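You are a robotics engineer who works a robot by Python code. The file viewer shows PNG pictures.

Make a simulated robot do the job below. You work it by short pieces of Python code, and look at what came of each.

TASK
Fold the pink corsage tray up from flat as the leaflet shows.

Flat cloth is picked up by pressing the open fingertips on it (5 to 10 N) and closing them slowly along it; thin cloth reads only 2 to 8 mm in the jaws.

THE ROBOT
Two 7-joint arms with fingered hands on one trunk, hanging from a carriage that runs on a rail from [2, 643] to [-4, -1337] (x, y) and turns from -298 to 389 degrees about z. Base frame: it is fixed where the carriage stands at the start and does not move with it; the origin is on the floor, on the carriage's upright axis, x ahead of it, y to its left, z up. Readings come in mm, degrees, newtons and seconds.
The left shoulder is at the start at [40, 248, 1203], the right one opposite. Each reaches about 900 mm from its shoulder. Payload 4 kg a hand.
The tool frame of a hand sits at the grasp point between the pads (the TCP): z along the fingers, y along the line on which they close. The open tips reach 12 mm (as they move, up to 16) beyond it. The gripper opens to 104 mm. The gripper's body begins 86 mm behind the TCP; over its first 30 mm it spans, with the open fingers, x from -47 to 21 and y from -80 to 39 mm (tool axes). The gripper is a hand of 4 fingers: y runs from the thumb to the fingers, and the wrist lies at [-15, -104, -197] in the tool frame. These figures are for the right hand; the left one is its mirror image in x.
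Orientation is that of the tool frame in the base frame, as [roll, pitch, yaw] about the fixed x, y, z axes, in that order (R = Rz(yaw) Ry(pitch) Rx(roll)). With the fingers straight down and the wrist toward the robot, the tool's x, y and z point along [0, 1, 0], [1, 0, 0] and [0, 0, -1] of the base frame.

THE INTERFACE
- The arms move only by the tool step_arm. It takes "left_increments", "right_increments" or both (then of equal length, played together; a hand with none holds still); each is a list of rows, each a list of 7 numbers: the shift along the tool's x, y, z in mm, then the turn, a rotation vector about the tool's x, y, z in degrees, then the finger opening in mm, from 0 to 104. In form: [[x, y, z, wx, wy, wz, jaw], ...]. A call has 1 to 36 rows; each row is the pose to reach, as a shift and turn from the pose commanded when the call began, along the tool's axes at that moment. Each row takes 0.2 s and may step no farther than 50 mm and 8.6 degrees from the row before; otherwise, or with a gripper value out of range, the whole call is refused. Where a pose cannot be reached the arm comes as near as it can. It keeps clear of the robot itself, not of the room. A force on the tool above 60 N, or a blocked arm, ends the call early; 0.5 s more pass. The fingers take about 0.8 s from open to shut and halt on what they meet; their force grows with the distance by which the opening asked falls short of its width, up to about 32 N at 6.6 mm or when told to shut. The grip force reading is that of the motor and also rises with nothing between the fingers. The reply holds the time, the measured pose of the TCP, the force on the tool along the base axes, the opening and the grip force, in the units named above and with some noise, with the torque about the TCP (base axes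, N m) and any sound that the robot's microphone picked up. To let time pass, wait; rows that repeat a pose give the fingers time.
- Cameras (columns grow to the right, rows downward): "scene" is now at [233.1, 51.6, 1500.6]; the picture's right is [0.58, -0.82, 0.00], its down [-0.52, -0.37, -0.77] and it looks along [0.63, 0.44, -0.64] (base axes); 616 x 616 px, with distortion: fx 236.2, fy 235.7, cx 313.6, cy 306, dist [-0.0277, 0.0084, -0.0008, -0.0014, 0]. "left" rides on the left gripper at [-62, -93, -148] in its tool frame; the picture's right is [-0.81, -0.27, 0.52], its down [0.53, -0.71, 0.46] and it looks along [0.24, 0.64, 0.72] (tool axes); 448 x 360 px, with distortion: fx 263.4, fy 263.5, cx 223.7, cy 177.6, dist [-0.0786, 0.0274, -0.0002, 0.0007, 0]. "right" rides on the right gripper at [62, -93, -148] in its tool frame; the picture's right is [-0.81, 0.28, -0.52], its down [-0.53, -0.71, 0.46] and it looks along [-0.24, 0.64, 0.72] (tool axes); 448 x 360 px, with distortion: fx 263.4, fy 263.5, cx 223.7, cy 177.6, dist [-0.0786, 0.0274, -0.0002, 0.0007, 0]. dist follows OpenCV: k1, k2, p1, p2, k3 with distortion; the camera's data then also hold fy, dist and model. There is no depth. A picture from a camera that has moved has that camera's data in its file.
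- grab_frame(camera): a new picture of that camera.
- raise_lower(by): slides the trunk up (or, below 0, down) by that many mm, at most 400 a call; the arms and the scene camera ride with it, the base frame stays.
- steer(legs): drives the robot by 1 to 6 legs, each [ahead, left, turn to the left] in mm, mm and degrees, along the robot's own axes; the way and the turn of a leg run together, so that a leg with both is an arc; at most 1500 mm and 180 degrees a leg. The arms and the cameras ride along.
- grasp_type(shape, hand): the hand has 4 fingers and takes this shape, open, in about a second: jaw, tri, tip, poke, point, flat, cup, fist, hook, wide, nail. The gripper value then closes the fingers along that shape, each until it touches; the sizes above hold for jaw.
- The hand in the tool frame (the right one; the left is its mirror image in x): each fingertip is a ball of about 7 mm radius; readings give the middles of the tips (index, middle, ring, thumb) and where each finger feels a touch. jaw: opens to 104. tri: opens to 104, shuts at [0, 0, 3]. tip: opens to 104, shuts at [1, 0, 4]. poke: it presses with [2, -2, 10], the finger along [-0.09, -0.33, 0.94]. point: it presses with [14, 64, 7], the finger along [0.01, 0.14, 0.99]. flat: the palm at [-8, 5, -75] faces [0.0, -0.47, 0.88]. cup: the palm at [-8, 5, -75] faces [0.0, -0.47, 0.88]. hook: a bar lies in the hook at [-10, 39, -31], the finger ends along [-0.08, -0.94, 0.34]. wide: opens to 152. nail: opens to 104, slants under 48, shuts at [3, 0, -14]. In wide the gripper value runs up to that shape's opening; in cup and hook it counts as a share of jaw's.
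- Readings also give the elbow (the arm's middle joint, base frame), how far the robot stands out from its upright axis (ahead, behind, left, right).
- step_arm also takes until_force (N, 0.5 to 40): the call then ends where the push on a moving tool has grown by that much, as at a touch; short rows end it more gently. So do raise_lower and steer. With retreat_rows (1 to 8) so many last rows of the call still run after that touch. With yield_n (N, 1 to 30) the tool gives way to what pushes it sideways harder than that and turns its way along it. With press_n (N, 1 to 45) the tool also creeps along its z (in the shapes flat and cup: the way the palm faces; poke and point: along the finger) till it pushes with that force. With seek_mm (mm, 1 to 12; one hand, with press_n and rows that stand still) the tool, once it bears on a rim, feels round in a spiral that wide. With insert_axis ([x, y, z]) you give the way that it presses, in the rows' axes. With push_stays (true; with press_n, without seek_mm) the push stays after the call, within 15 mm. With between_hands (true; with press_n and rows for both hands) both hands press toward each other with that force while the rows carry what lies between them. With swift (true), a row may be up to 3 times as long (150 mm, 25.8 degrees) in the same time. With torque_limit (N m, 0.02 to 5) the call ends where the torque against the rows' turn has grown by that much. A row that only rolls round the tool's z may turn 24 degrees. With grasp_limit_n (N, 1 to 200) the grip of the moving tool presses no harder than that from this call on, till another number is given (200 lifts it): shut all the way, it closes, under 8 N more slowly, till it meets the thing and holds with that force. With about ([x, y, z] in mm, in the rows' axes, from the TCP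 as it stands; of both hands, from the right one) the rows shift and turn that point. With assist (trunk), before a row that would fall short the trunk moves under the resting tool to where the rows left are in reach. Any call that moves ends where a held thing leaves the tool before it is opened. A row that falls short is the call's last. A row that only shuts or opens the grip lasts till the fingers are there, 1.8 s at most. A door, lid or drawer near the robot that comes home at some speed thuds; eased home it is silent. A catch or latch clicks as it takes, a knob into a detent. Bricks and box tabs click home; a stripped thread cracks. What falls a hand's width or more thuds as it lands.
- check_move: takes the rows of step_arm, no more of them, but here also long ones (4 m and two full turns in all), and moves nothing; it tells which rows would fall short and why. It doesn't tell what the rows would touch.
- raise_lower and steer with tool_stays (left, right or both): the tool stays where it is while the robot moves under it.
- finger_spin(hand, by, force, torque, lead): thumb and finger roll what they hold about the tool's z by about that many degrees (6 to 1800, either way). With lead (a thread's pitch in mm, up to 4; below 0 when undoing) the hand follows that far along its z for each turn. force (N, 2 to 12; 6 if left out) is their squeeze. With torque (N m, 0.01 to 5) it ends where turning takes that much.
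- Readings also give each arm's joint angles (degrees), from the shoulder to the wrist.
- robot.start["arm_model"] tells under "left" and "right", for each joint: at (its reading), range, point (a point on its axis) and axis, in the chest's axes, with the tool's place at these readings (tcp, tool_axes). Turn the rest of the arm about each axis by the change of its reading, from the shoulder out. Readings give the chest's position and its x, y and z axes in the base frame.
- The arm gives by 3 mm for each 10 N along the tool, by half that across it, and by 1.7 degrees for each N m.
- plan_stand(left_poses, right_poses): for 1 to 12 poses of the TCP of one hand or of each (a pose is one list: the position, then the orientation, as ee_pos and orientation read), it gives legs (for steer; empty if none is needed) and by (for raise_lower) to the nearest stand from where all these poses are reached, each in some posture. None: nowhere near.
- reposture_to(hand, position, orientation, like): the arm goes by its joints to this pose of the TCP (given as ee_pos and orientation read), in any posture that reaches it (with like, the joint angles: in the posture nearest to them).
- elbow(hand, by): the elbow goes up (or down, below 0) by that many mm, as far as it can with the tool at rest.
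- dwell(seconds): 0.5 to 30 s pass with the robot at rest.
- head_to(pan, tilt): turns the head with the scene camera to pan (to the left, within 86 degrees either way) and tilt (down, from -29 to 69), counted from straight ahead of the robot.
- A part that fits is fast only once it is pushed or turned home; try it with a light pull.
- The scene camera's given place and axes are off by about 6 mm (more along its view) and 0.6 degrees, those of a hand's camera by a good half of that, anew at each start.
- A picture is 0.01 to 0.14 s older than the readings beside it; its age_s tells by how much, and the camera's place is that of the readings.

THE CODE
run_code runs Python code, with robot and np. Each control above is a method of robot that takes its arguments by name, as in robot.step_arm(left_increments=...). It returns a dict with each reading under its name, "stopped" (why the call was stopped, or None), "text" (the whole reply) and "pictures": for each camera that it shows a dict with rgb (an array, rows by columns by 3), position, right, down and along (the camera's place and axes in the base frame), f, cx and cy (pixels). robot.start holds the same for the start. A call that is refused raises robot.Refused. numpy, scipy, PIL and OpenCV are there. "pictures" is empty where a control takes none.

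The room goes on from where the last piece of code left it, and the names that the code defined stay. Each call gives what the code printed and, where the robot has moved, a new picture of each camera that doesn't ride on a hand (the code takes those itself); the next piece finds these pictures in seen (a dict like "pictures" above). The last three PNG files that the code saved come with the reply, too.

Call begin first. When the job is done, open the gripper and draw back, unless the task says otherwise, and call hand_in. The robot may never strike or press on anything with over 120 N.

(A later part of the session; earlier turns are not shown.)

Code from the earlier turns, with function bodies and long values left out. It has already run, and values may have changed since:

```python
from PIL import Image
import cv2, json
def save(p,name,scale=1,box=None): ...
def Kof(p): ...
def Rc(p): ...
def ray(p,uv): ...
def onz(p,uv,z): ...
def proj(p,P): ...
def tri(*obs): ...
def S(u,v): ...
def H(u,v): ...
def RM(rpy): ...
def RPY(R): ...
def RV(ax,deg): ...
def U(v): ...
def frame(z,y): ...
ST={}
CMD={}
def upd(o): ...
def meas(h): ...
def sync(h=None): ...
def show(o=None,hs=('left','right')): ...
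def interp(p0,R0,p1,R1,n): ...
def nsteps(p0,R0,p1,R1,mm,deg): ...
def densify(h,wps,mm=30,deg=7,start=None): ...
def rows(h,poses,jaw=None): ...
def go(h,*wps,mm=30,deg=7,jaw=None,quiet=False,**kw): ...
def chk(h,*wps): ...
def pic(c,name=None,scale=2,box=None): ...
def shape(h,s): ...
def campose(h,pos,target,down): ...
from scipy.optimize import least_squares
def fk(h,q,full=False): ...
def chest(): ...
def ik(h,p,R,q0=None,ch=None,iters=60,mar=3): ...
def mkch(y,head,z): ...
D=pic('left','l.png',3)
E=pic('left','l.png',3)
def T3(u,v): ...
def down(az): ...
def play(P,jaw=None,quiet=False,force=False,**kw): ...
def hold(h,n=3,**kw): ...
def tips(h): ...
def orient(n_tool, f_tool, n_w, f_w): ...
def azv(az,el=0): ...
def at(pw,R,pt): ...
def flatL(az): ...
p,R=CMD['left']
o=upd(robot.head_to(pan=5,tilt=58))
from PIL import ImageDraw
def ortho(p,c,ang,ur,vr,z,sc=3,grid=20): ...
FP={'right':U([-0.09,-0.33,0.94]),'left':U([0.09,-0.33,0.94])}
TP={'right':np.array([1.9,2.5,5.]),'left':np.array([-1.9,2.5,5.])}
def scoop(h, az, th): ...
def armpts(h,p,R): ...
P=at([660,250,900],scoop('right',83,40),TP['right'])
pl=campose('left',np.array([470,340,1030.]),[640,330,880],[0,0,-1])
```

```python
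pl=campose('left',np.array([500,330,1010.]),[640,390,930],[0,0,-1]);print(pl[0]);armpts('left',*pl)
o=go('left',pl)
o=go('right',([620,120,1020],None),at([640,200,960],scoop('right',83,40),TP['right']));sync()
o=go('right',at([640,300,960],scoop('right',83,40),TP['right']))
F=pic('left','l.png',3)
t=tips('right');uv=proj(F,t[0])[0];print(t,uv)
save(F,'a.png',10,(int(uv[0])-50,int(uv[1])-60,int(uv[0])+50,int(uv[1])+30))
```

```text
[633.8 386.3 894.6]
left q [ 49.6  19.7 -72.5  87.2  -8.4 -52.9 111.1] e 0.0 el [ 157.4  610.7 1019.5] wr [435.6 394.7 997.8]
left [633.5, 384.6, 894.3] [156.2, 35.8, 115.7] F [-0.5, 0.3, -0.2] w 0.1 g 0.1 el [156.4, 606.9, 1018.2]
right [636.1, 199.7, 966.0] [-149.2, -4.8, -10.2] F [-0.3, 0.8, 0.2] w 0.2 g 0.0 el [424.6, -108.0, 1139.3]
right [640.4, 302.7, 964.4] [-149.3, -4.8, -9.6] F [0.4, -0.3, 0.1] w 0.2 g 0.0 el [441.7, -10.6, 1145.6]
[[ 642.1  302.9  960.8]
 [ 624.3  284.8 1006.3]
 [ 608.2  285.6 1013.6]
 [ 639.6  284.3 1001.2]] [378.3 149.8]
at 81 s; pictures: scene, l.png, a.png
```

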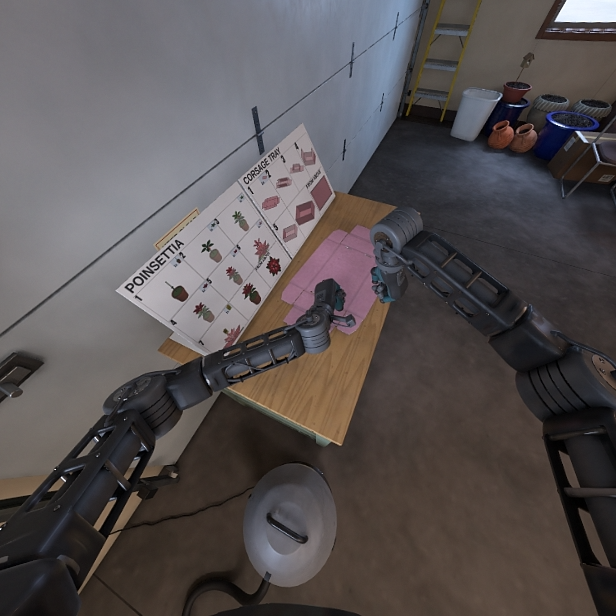

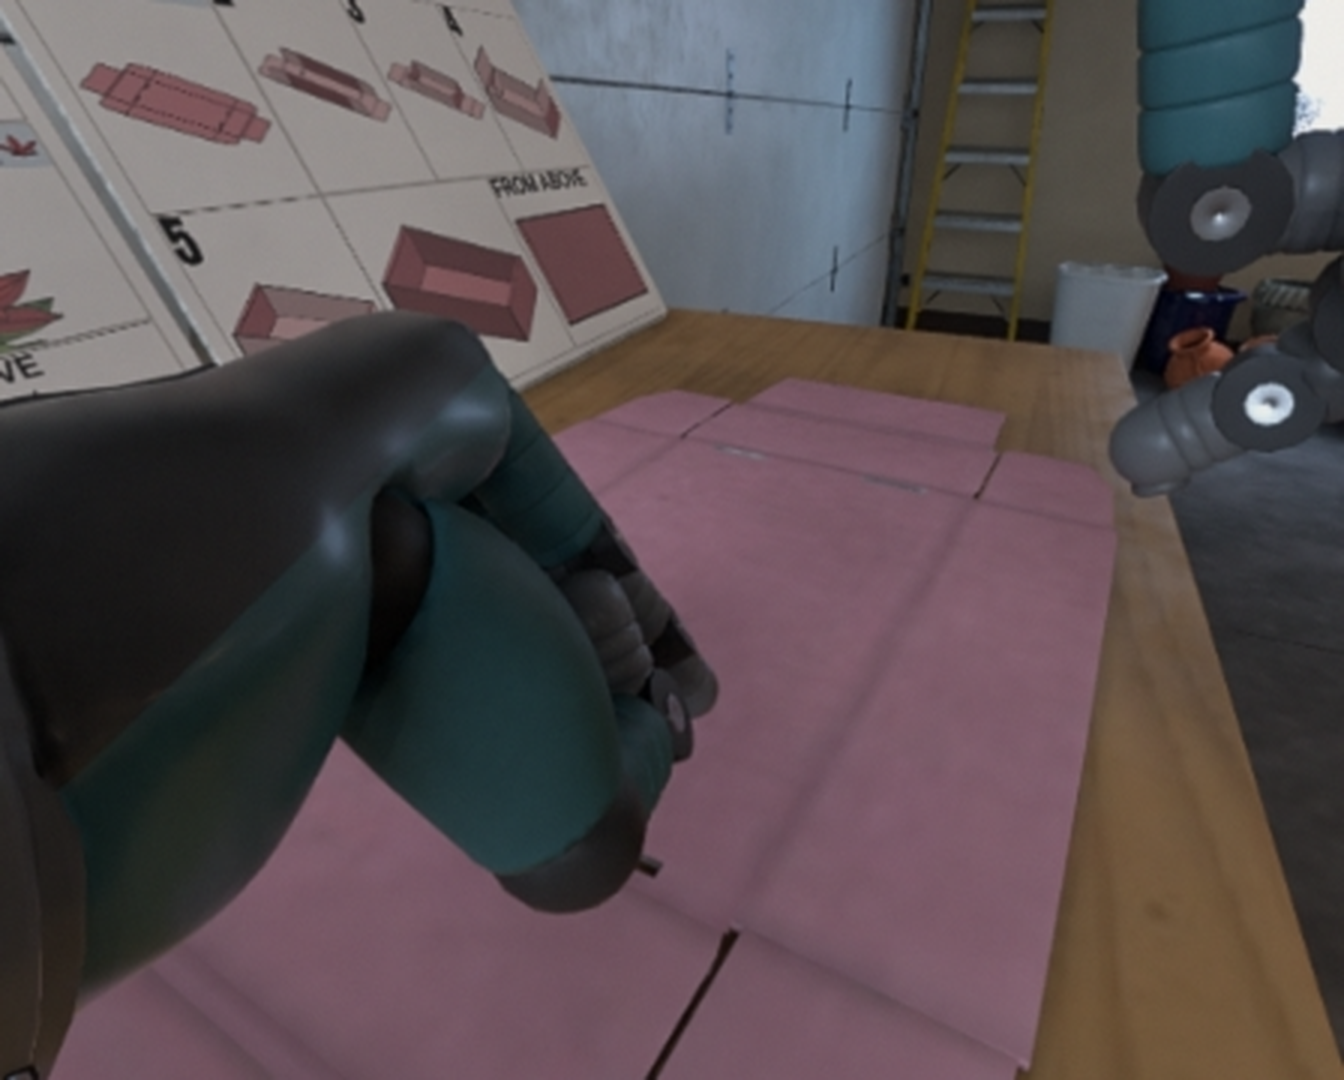

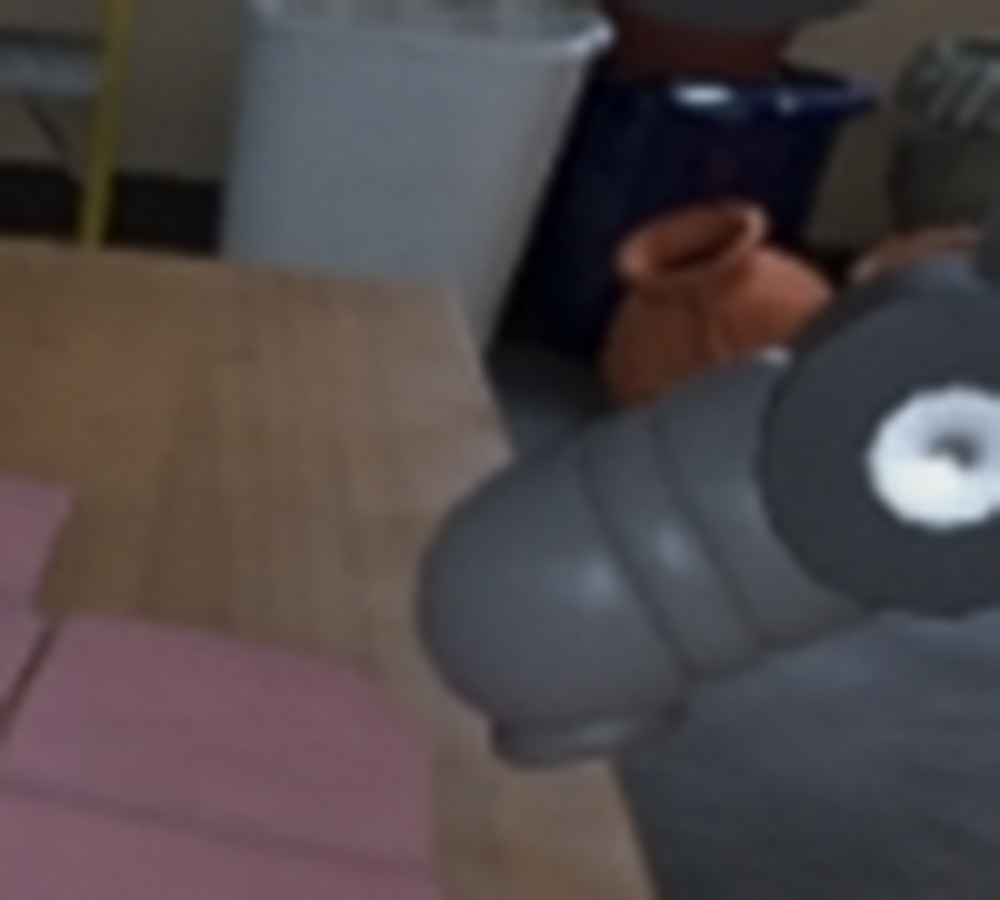

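```python
lib3=r'''
ZT=849.8;HL=130.5;HW=78.5
BX=dict(c=np.array([750,420.]),a=-7.3,wall={1:0,-1:0},ear={(1,1):0,(1,-1):0,(-1,1):0,(-1,-1):0},end={1:[0,0,0],-1:[0,0,0]})
def W(u,v,w=0,B=None):
    B=B or BX;a=np.radians(B['a']);return np.array([B['c'][0]+u*np.cos(a)-v*np.sin(a),B['c'][1]+u*np.sin(a)+v*np.cos(a),ZT+1+w])
def Wd(u,v,w=0): return W(u,v,w)-W(0,0,0)
def Lc(P):
    a=np.radians(BX['a']);d=np.array(P,float)-W(0,0,0);return np.array([d[0]*np.cos(a)+d[1]*np.sin(a),-d[0]*np.sin(a)+d[1]*np.cos(a),d[2]])
def cs(d): return np.cos(np.radians(d)),np.sin(np.radians(d))
def wallpt(sv,u,r,ang): c,s_=cs(ang);return np.array([u,sv*(HW+r*c),r*s_])
def earpt(su,sv,t,r,ang,ea):
    c,s_=cs(ang);ce,se=cs(ea);n=np.array([0,-sv*s_,c])
    return wallpt(sv,su*126.5,r,ang)+t*(ce*np.array([su,0,0])+se*n)
def endpt(su,v,d,angs):
    p=np.array([su*HL,v,0.]);tot=0
    for Ln,a in zip((64,7,999),angs):
        tot+=a;c,s_=cs(tot);k=min(d,Ln);p=p+k*np.array([su*c,0,s_]);d-=k
        if d<=0:break
    return p
def polys(B=None):
    B=B or BX;out=[[(-HL,-HW,0),(HL,-HW,0),(HL,HW,0),(-HL,HW,0)]]
    for sv in(1,-1):
        an=B['wall'][sv];out.append([wallpt(sv,u,r,an) for u,r in((-126.5,0),(126.5,0),(126.5,64),(-126.5,64))])
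        for su in(1,-1):
            out.append([earpt(su,sv,t,r,an,B['ear'][su,sv]) for t,r in((0,3),(69,3),(73,7),(73,47),(49,59),(0,62))])
            out.append([(su*122,sv*25,0),(su*126,sv*25,0),(su*126,sv*57,0),(su*122,sv*57,0)])
    for su in(1,-1):
        A_=B['end'][su]
        out.append([endpt(su,v,d,A_) for v,d in((-80,0),(80,0),(80,64),(-80,64))])
        out.append([endpt(su,v,d,A_) for v,d in((-76,64),(76,64),(76,71),(-76,71))])
        out.append([endpt(su,v,d,A_) for v,d in((-76,71),(76,71),(73,132),(-73,132))])
    return [np.array([W(*q,B=B) for q in pl]) for pl in out]
def overlay(p,name,scale=3,box=None,dz=0,pts=None):
    im=Image.fromarray(p['rgb']);x0=y0=0
    if box is True:
        uv=proj(p,np.vstack(polys()));box=(int(max(0,uv[:,0].min()-25)),int(max(0,uv[:,1].min()-25)),int(min(im.width,uv[:,0].max()+25)),int(min(im.height,uv[:,1].max()+25)))
    if box: im=im.crop(box);x0,y0=box[:2]
    im=im.resize((int(im.width*scale),int(im.height*scale)),Image.LANCZOS);d=ImageDraw.Draw(im,'RGBA')
    for pl in polys():
        for a,b in zip(pl,np.roll(pl,-1,0)):
            P=a+(b-a)*np.linspace(0,1,12)[:,None]+[0,0,dz];q=(P-p['position'])@Rc(p)
            ok=(q[:,2]>20)&(np.hypot(q[:,0],q[:,1])<1.9*q[:,2])
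            if ok.sum()>1:
                uv=(proj(p,P[ok])+.5-[x0,y0])*scale;d.line([tuple(x) for x in uv],fill=(0,255,0,150))
    for P in (pts if pts is not None else []):
        uv=(proj(p,P)[0]+.5-[x0,y0])*scale;d.ellipse([uv[0]-3,uv[1]-3,uv[0]+3,uv[1]+3],outline=(255,255,0))
    im.save(name);return box
def fitpose(obs,dz=0):
    # obs: (picture, uv, local point)
    def f(x):
        B=dict(BX,c=x[:2],a=x[2]);r=[]
        for p,uv,q in obs:
            o,d=ray(p,uv);v=W(*q,B=B)+[0,0,dz]-o;r+=list(v-d*(v@d))
        return r
    s_=least_squares(f,np.r_[BX['c'],BX['a']]);BX['c']=s_.x[:2];BX['a']=s_.x[2];print('pose',s_.x,'res',np.linalg.norm(s_.fun.reshape(-1,3),axis=1))
'''
exec(lib3)
fitpose([(F,T3(733,932),(-128,-80,0)),(F,T3(1026,1066),(-126.5,-142.5,0)),(F,T3(977,496),(128,-80,0)),(F,T3(683,435),(128,80,0)),(F,T3(1005,414),(262.5,-73,0))],dz=2)
overlay(F,'l.png',3,dz=2)
Sc=pic('scene');overlay(Sc,'a.png',6,True)
```

```text
pose [742.5 422.1  -7.1] res [0.9 0.9 1.1 2.1 2. ]
at 81 s; pictures: l.png, a.png
```

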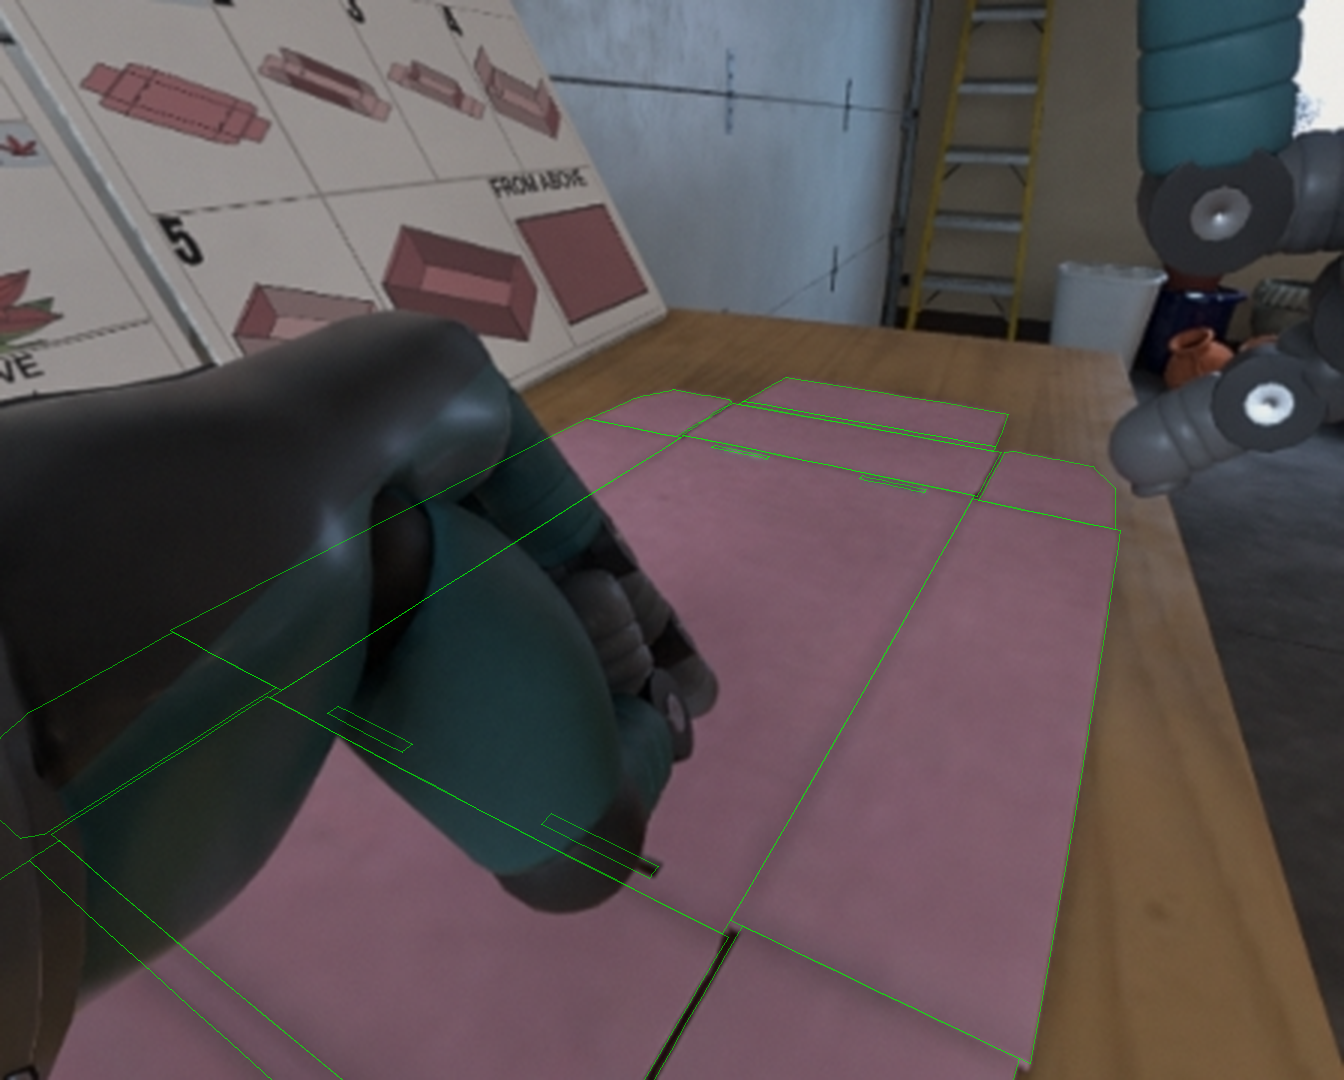

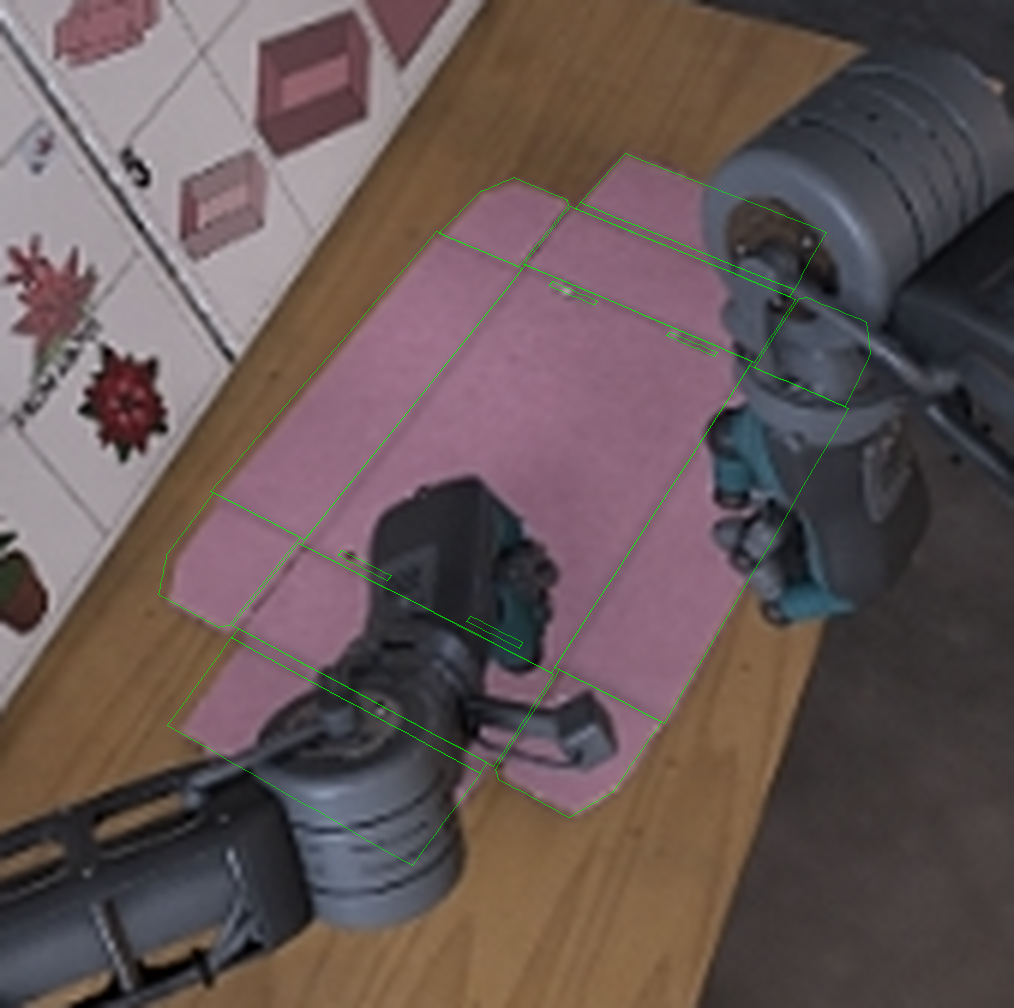

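```python
def poker(h,az,lean=0): # finger down, back of finger toward az; lean>0: tip ahead of the knuckle
    return orient(FP[h],[0,1,0],azv(az,-90+lean),azv(az,lean))
def tipat(h,pw,R): return at(pw,R,ST[h+'_fingertips'][0])
def touches(o):
    return [ln for ln in o['text'].split('\n') if 'touch' in ln]
o=go('right',tipat('right',W(-70,-165,50),scoop('right',83,42)));sync()
Rl=poker('left',-20,-10)
o=go('left',tipat('left',W(-60,25,50),Rl));sync()
o=go('left',tipat('left',W(-60,25,20),Rl),quiet=True)
o=go('left',tipat('left',W(-60,25,0),Rl),mm=2,until_force=3);print(tips('left')[0])
o=hold('left',4,press_n=10,push_stays=True);print(tips('left')[0])
sync('right')
o=go('right',tipat('right',W(-70,-158,18),scoop('right',83,42)),quiet=True)
o=go('right',tipat('right',W(-70,-158,0),scoop('right',83,42)),mm=1.5,until_force=2);print(tips('right')[0],ST['right_fingertips'][0])
G=pic('left','l.png',3)
```

```text
right [652.1, 268.5, 903.1] [-151.2, -4.8, -9.4] F [0.1, -0.7, 0.3] w 0.2 g 0.0 el [435.2, -29.5, 1118.7]
left [689.0, 456.6, 902.8] [170.5, 5.4, 69.0] F [0.1, 0.2, -0.7] w 0.1 g 0.1 el [234.6, 600.6, 1155.2]
left [685.6, 455.7, 862.2] [170.7, 5.7, 69.0] F [-1.5, 0.0, 2.3] w 0.1 g 0.1 el [236.5, 589.0, 1130.1]
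STOPPED stopped in row 9 (left hand): the force on the tool changed by as much as was asked; the commanded pose now lies on the row's line, as far along as the tool got
  > left_touch: [[-4.9, 2.8, 11.0], -, -, -]
[684.6 453.5 859.1]
left [686.6, 456.8, 863.7] [170.3, 5.7, 69.2] F [-1.8, -0.4, 10.0] w 0.1 g 0.0 el [235.9, 587.7, 1127.7]
  > left_touch: [[-3.7, 1.6, 10.0], -, -, -]
[686.  453.6 860.7]
right [651.2, 275.2, 860.9] [-151.2, -4.8, -9.4] F [0.0, -0.2, -0.3] w 0.2 g 0.2 el [431.0, -20.4, 1105.1]
STOPPED stopped in row 10 (right hand): the force on the tool changed by as much as was asked; the commanded pose now lies on the row's line, as far along as the tool got
  > left_touch: [[-3.8, 6.3, 12.6], -, -, -]
  > right_touch: [[4.5, 3.6, 11.1], -, -, -]
[655.  275.7 857.9] [3.4, 0.6, 3.4]
at 92 s; pictures: scene, l.png
```

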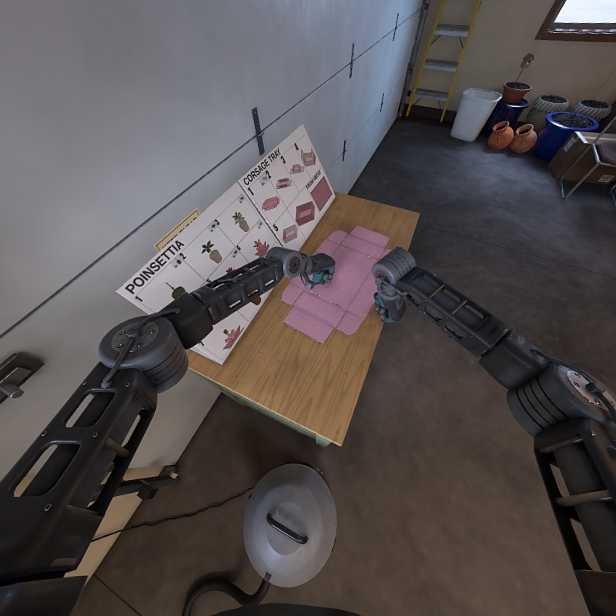

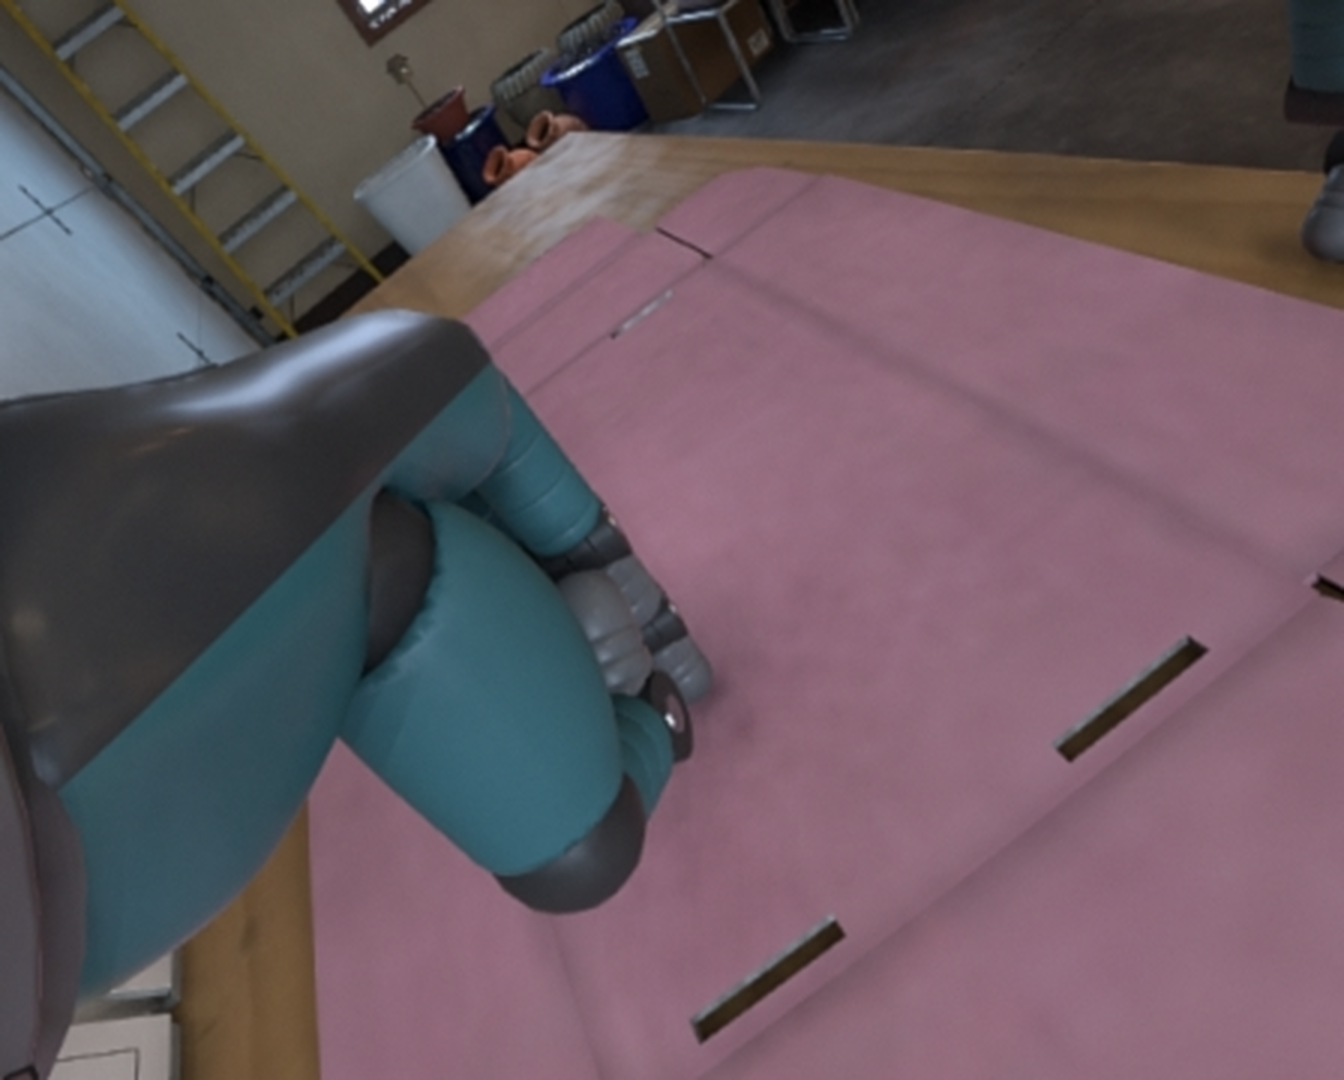

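```python
def mf(h): return np.array(ST.get(h+'_mean force',ST[h+'_wrist_force']))
_upd=upd
def upd(o):
    for k in list(ST):
        if 'mean force' in k or 'touch' in k: del ST[k]
    return _upd(o)
def Ld(Fv): return Lc(W(0,0,0)+np.array(Fv))
def stepto(h,p,R=None,n=3,**kw):
    R=CMD[h][1] if R is None else R
    ps=densify(h,[(p,R)],10,5);o=play({h:ps+[ps[-1]]*n},quiet=True,force=True,**kw)
    print(h,'tip',Lc(tips(h)[0]),'F',Ld(mf(h)),'touch',ST.get(h+'_touch'),o['stopped'] or '', [ln for ln in o['text'].split('\n') if 'sound' in ln or 'heard' in ln] or '')
    return o
p,R=CMD['right']
p=p+[0,0,-1.2]
for i in range(11):
    stepto('right',p+Wd(0,2*i))
    if abs(Ld(mf('right'))[1])>5: break
G=pic('left','l.png',3)
```

```text
right tip [ -69.4 -156.9    7.5] F [0.2 0.2 1.3] touch [[5.2, 3.2, 11.3], None, None, None]  
right tip [ -69.1 -154.9    7.6] F [ 0.2 -1.   3.9] touch [[6.4, 3.3, 10.8], None, None, None]  
right tip [ -70.9 -152.9    8.9] F [-0.  -0.8  2.7] touch [[4.8, 4.4, 10.8], None, None, None]  
right tip [ -69.7 -152.     6.9] F [-0.3 -2.   4.5] touch [[5.6, 3.2, 10.8], None, None, None]  
right tip [ -69.1 -148.8    8.8] F [-0.  -1.3  4.2] touch [[4.3, 4.1, 10.5], None, None, None]  
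right tip [ -69.4 -147.5    7.2] F [ 0.1 -2.2  6.2] touch [[4.7, 3.8, 10.7], None, None, None]  
right tip [ -69.3 -142.     6.7] F [ 0.2 -1.1  2.7] touch [[4.2, -1.9, 9.3], None, None, None]  
right tip [ -68.2 -140.9    7.9] F [ 0.1 -2.3  1.7] touch [[-0.3, -0.2, 8.4], None, None, None]  
right tip [ -69.5 -138.2    8.6] F [-0.1 -4.4  0.5] touch [[-2.3, -4.2, 8.4], None, None, None]  
right tip [ -69.3 -138.7    7.7] F [-0.5 -5.5  0.8] touch [[-1.9, -4.3, 7.4], None, None, None]
at 106 s; pictures: scene, l.png
```

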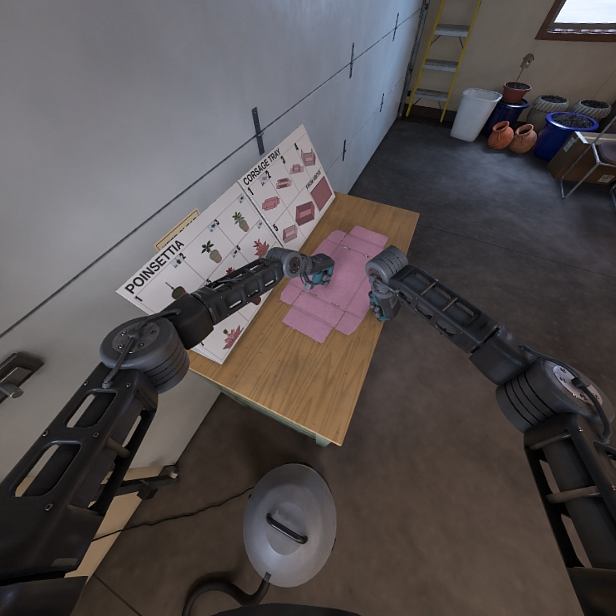

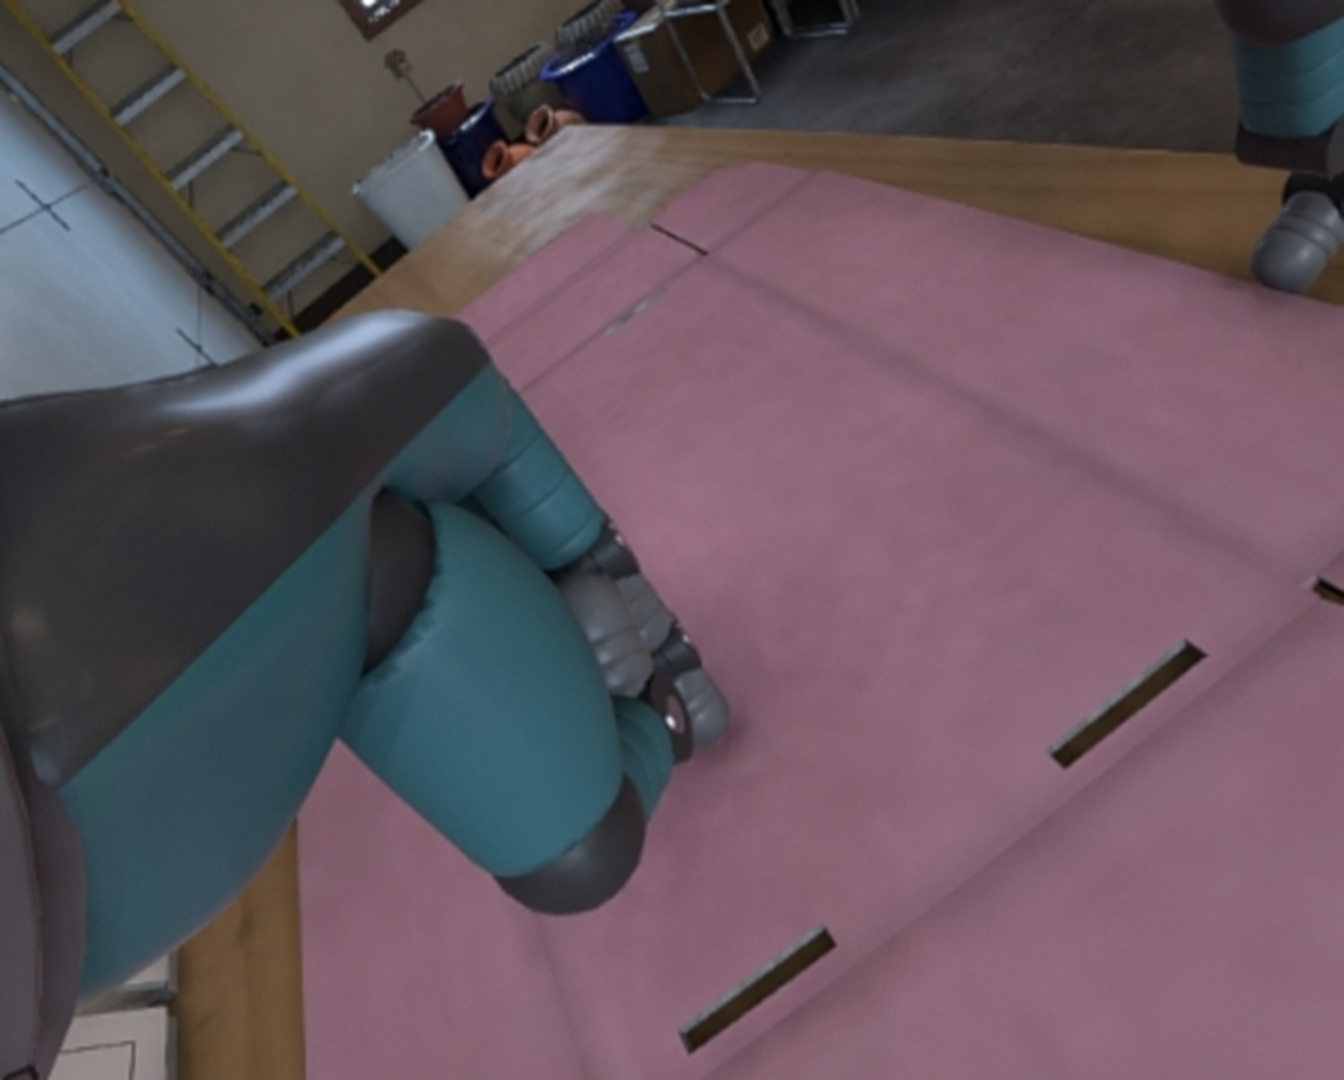

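```python
p,R=CMD['right']
for i in range(1,6):
    stepto('right',p+Wd(0,0.1*i*i,3*i))
show()
G=pic('left','l.png',3)
```

```text
right tip [ -70.3 -136.5   11.2] F [ 1.  -5.7 -0.9] touch [[-2.0, -5.1, 7.5], None, None, None]  
right tip [ -69.2 -135.8   14.7] F [-0.2 -5.2 -0.8] touch [[-1.9, -4.7, 8.0], None, None, None]  
right tip [ -70.  -135.8   15.3] F [ 0.2  0.1 -0. ] touch None  
right tip [ -70.5 -136.    19.9] F [-0.1  0.3  0.1] touch None  
right tip [ -69.7 -135.5   20.9] F [-0.1 -0.2  0.1] touch None  
left [686.4, 458.2, 859.6] [170.4, 5.5, 69.1] F [-0.5, 1.5, 10.3] w 0.1 g 0.0 el [234.2, 587.0, 1128.1]
right [653.7, 294.5, 873.2] [-151.1, -4.7, -9.3] F [0.2, -0.1, 0.3] w 0.2 g 0.1 el [430.2, -2.7, 1113.2]
at 112 s; pictures: scene, l.png
```

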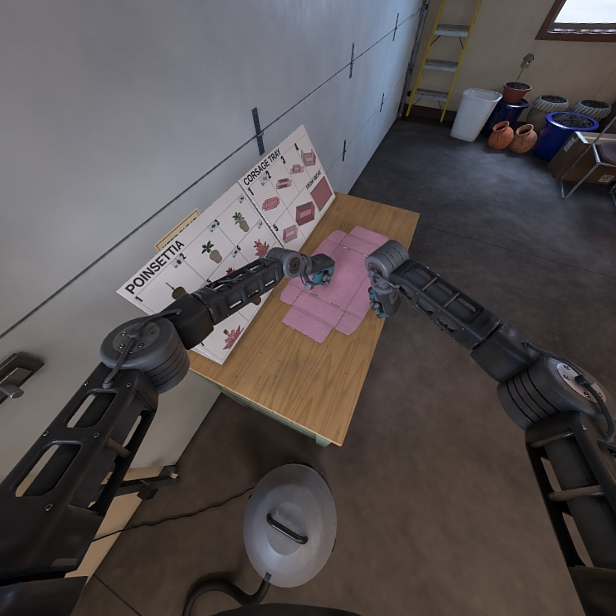

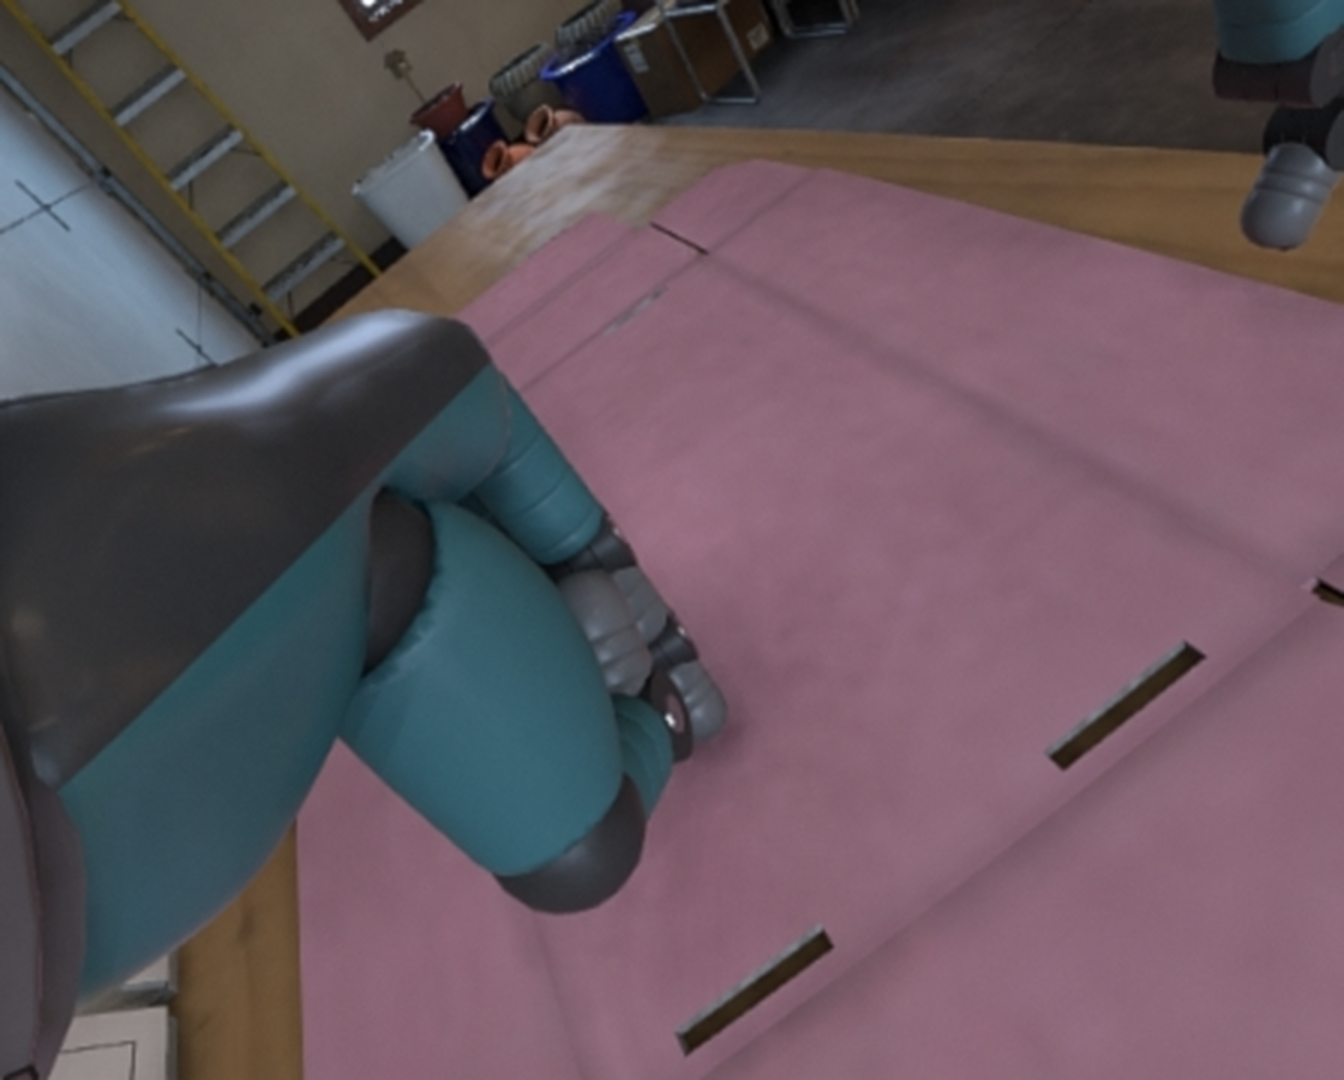

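```python
def stepto(h,p,R=None,n=3,**kw):
    R=CMD[h][1] if R is None else R
    ps=densify(h,[(p,R)],10,5);o=play({h:ps+[ps[-1]]*n},quiet=True,force=True,**kw)
    t=ST.get(h+'_touch');pm,Rm=meas(h)
    tt=[Lc(pm+Rm@np.array(x)) for x in t if x is not None] if t else None
    print(h,'tip',Lc(tips(h)[0]),'F',Ld(mf(h)),'touch',tt,o['stopped'] or '', [ln for ln in o['text'].split('\n') if 'sound' in ln or 'heard' in ln] or '')
    return o
TR=np.array([2.8,1.2,4.0])
def sc(v,w,th,u=-70): return at(W(u,v,w),scoop('right',83,th),TR)
sync('right')
o=go('right',sc(-155,22,35),quiet=True)
o=go('right',sc(-155,0,35),mm=1.5,until_force=2,quiet=True);print(Lc(tips('right')[0]))
p,R=CMD['right'];p=p+[0,0,-0.8]
for i in range(11):
    stepto('right',p+Wd(0,2*i))
    if abs(Ld(mf('right'))[1])>3.5: break
G=pic('left','l.png',6,(300,0,448,140))
```

```text
[ -70.5 -153.7    7.4]
right tip [ -70.1 -153.5    8. ] F [0.6 0.6 3.1] touch [array([ -68.2, -151.9,   -0.8])]  
right tip [ -71.  -153.3    6.1] F [ 0.5 -0.9  4. ] touch [array([ -67.2, -151.7,   -2. ])]  
right tip [ -69.2 -150.5    7.2] F [-0.9 -3.2  8.6] touch [array([ -65. , -148.4,   -1.3])]  
right tip [ -70.7 -150.3    7.4] F [ 0.  -3.6  8.7] touch [array([ -66.6, -147.5,    0.3])]
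at 121 s; pictures: scene, l.png
```

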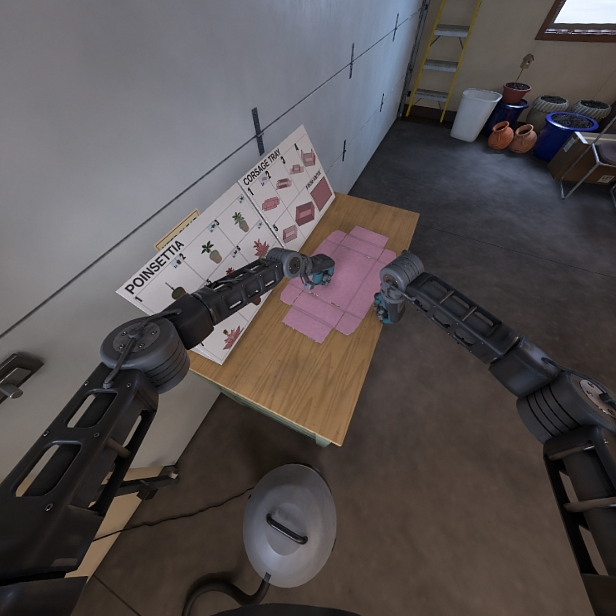

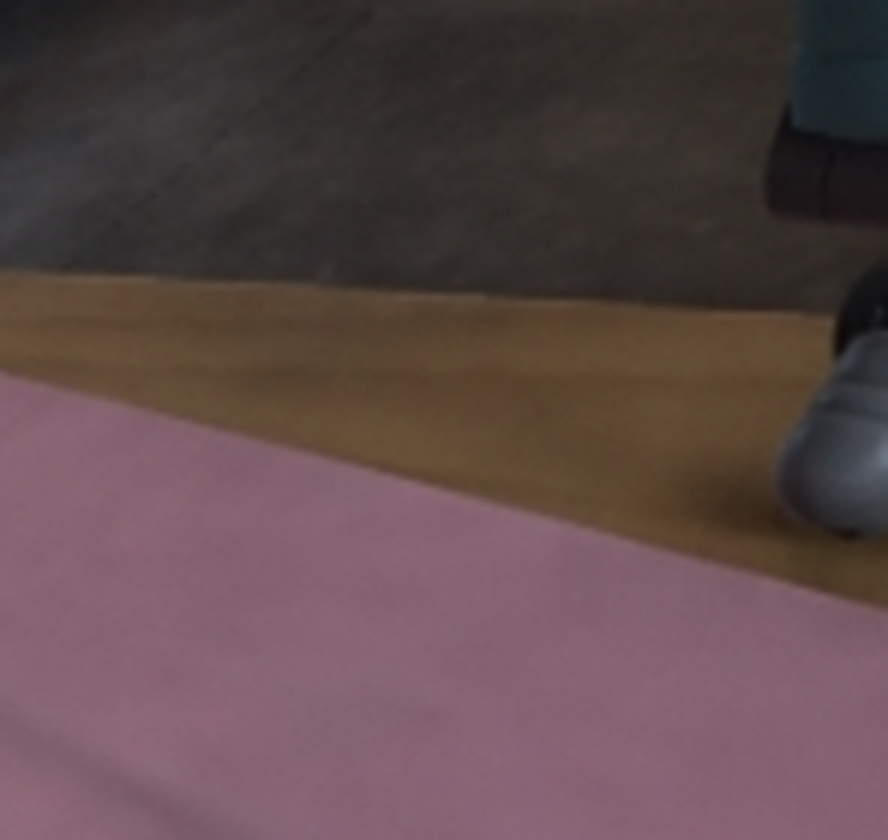

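```python
p,R=CMD['right'];p=p+[0,0,1.2]
for i in range(10):
    stepto('right',p+Wd(0,1.5*i))
    f=Ld(mf('right'))
    if -f[1]-0.45*f[2]>3: break
G=pic('left','l.png',6,(300,0,448,140))
```

```text
right tip [ -69.9 -148.5    7.9] F [ 0.4 -2.4  6.4] touch [array([ -65.6, -147.2,   -0.1])]  
right tip [ -69.6 -148.5    7. ] F [ 0.2 -2.7  6.7] touch [array([ -65.7, -146. ,   -0.4])]  
right tip [ -70.1 -148.8    7.7] F [ 0.4 -2.8  6.8] touch [array([ -66.6, -146.7,   -1.7])]  
right tip [ -70.  -147.3    7. ] F [ 0.  -2.9  7.2] touch [array([ -65.6, -144. ,   -0.7])]  
right tip [ -70.3 -143.2    5.8] F [ 0.2 -1.1  2.5] touch [array([ -68.1, -141.5,   -1.2])]  
right tip [ -69.8 -139.2    7.1] F [ 0.1 -0.   2. ] touch [array([ -67.2, -136.4,    0.5])]  
right tip [ -71.1 -138.4    5.5] F [-0.1 -0.8  3.6] touch [array([ -67.2, -136.8,   -2.7])]  
right tip [ -71.1 -138.     6.8] F [-1.  -2.7  6. ] touch [array([ -66.6, -136.8,   -0.6])]  
right tip [ -71.  -137.7    7.4] F [-1.2 -3.7  6.9] touch [array([ -68.5, -136. ,    0.3])]  
right tip [ -68.9 -138.     8.3] F [-1.3 -4.9  7.3] touch [array([ -68.2, -135.5,    0.8])]
at 133 s; pictures: scene, l.png
```

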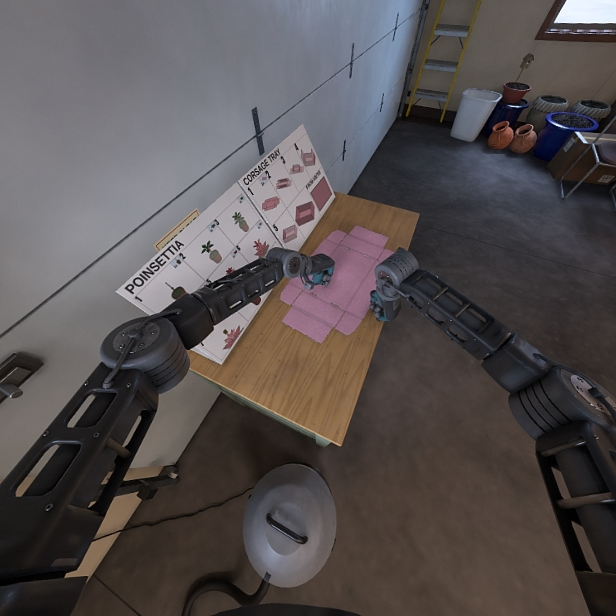

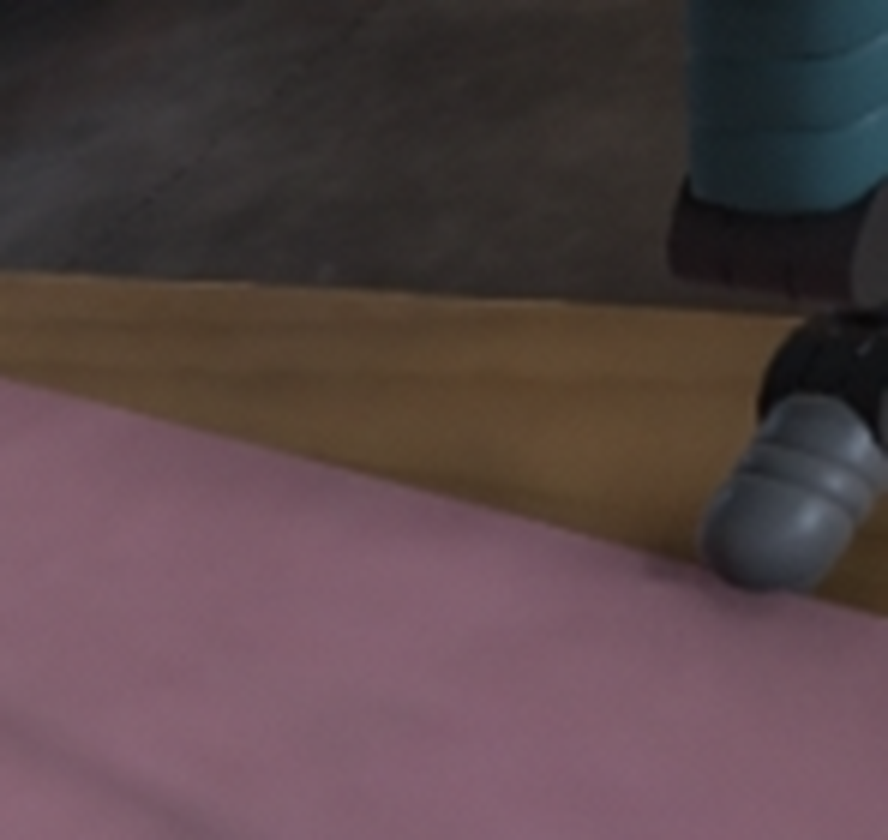

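```python
p,R=CMD['right'];q0=Lc(p+R@TR);print(q0)
for i in range(1,9):
    w=2.5*i;th=max(20,35-3*i)
    stepto('right',*sc(q0[1]+64-np.sqrt(64**2-w*w),q0[2]+w,th,q0[0]))
G=pic('left','l.png',6,(300,0,448,140))
```

```text
[ -70.  -135.2    5.4]
right tip [ -69.7 -137.3    6.2] F [ 1.  -3.9  4. ] touch [array([ -71.2, -133.4,    1.7])]  
right tip [ -71.1 -138.1    8.8] F [ 0.8 -5.2 -0.8] touch [array([ -74.7, -134.6,    3.2])]  
right tip [ -71.9 -132.8   12.5] F [ 0.2  0.3 -0.1] touch None  
right tip [ -72.7 -131.8   14.3] F [-0.   0.3  0.3] touch None  
right tip [ -71.7 -131.2   18. ] F [ 0.3 -0.1  0.1] touch None  
right tip [ -69.9 -132.6   20.7] F [-0.1 -0.1  0.4] touch None  
right tip [ -71.  -131.7   23.9] F [0.3 0.5 0. ] touch None  
right tip [ -70.8 -130.7   27.3] F [-0.2  0.3  0.1] touch None
at 143 s; pictures: scene, l.png
```

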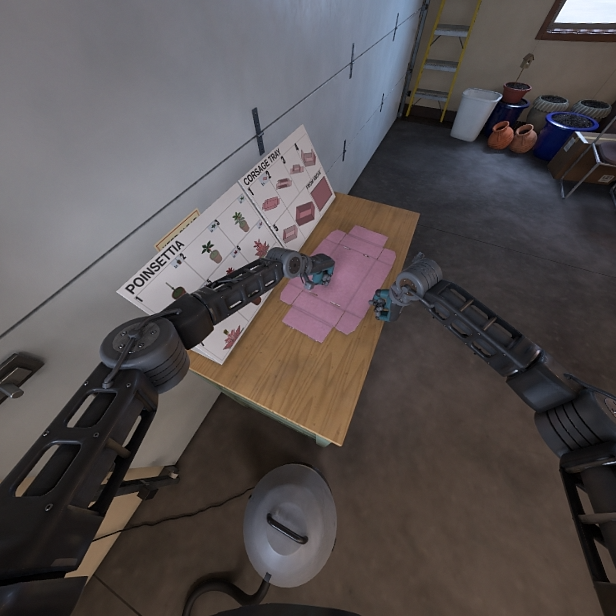

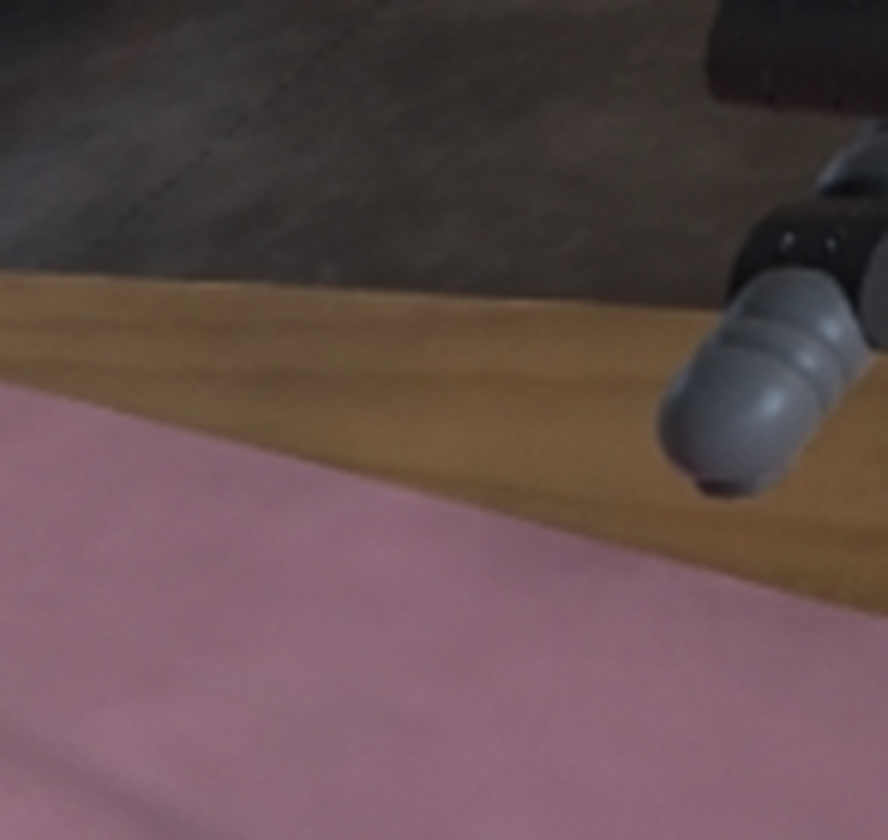

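```python
sync()
o=go('right',at([600,120,980],scoop('right',83,30),TR),quiet=True)
p,R=CMD['left'];o=go('left',(p+[0,0,60],None),quiet=True);sync()
shape('left','tip')
o=go('left',([620,440,930],down(-4)),jaw=104);sync()
o=upd(robot.steer(legs=[[0,0,-20],[0,-100,0]],tool_stays='both'));sync();show(o)
print(ST['robot x, y, heading'],ST['left_joint angles'],ST['right_joint angles'],ST['stands out'],ST['left_fingertips'])
o=upd(robot.head_to(pan=30,tilt=58))
armpts('left',W(-45,158,10),down(-7))
G=pic('left');overlay(G,'l.png',3,dz=2)
```

```text
left tip [[-0.6, 56.1, 3.3], [8.9, -3.7, -47.3], [24.5, -7.0, -55.3], [-1.0, -57.7, 2.0]] 95.1
left [617.0, 441.2, 932.8] [-180.0, -0.1, 85.6] F [-0.7, -0.2, 0.4] w 99.3 g 0.1 el [220.1, 631.7, 1237.3]
left [617.3, 438.5, 933.9] [-179.8, -0.1, 85.9] F [0.1, 0.1, 0.1] w 99.3 g 0.0 el [218.8, 620.8, 1240.9]
right [596.2, 118.5, 982.1] [-139.4, -4.2, -10.5] F [0.1, -0.8, -1.5] w 0.2 g 0.1 el [351.2, -203.6, 1140.6]
[0.4, 100.2, -0.4] [103.1, 61.8, -119.6, 97.4, 67.3, -41.5, 45.0] [74.9, 14.8, -71.2, 77.9, -110.4, 96.2, -21.5] [682.0, 94.0, 599.0, 380.0] [[0.5, 58.1, 2.4], [8.9, -3.7, -47.3], [24.5, -7.0, -55.3], [0.5, -59.3, 2.6]]
left q [  82.6   46.  -108.9   43.6  116.2  -33.8  -18.5] e 0.1 el [ 285.9  560.1 1172.6] wr [ 615.6  612.  1058. ]
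at 155 s; pictures: scene, l.png
```

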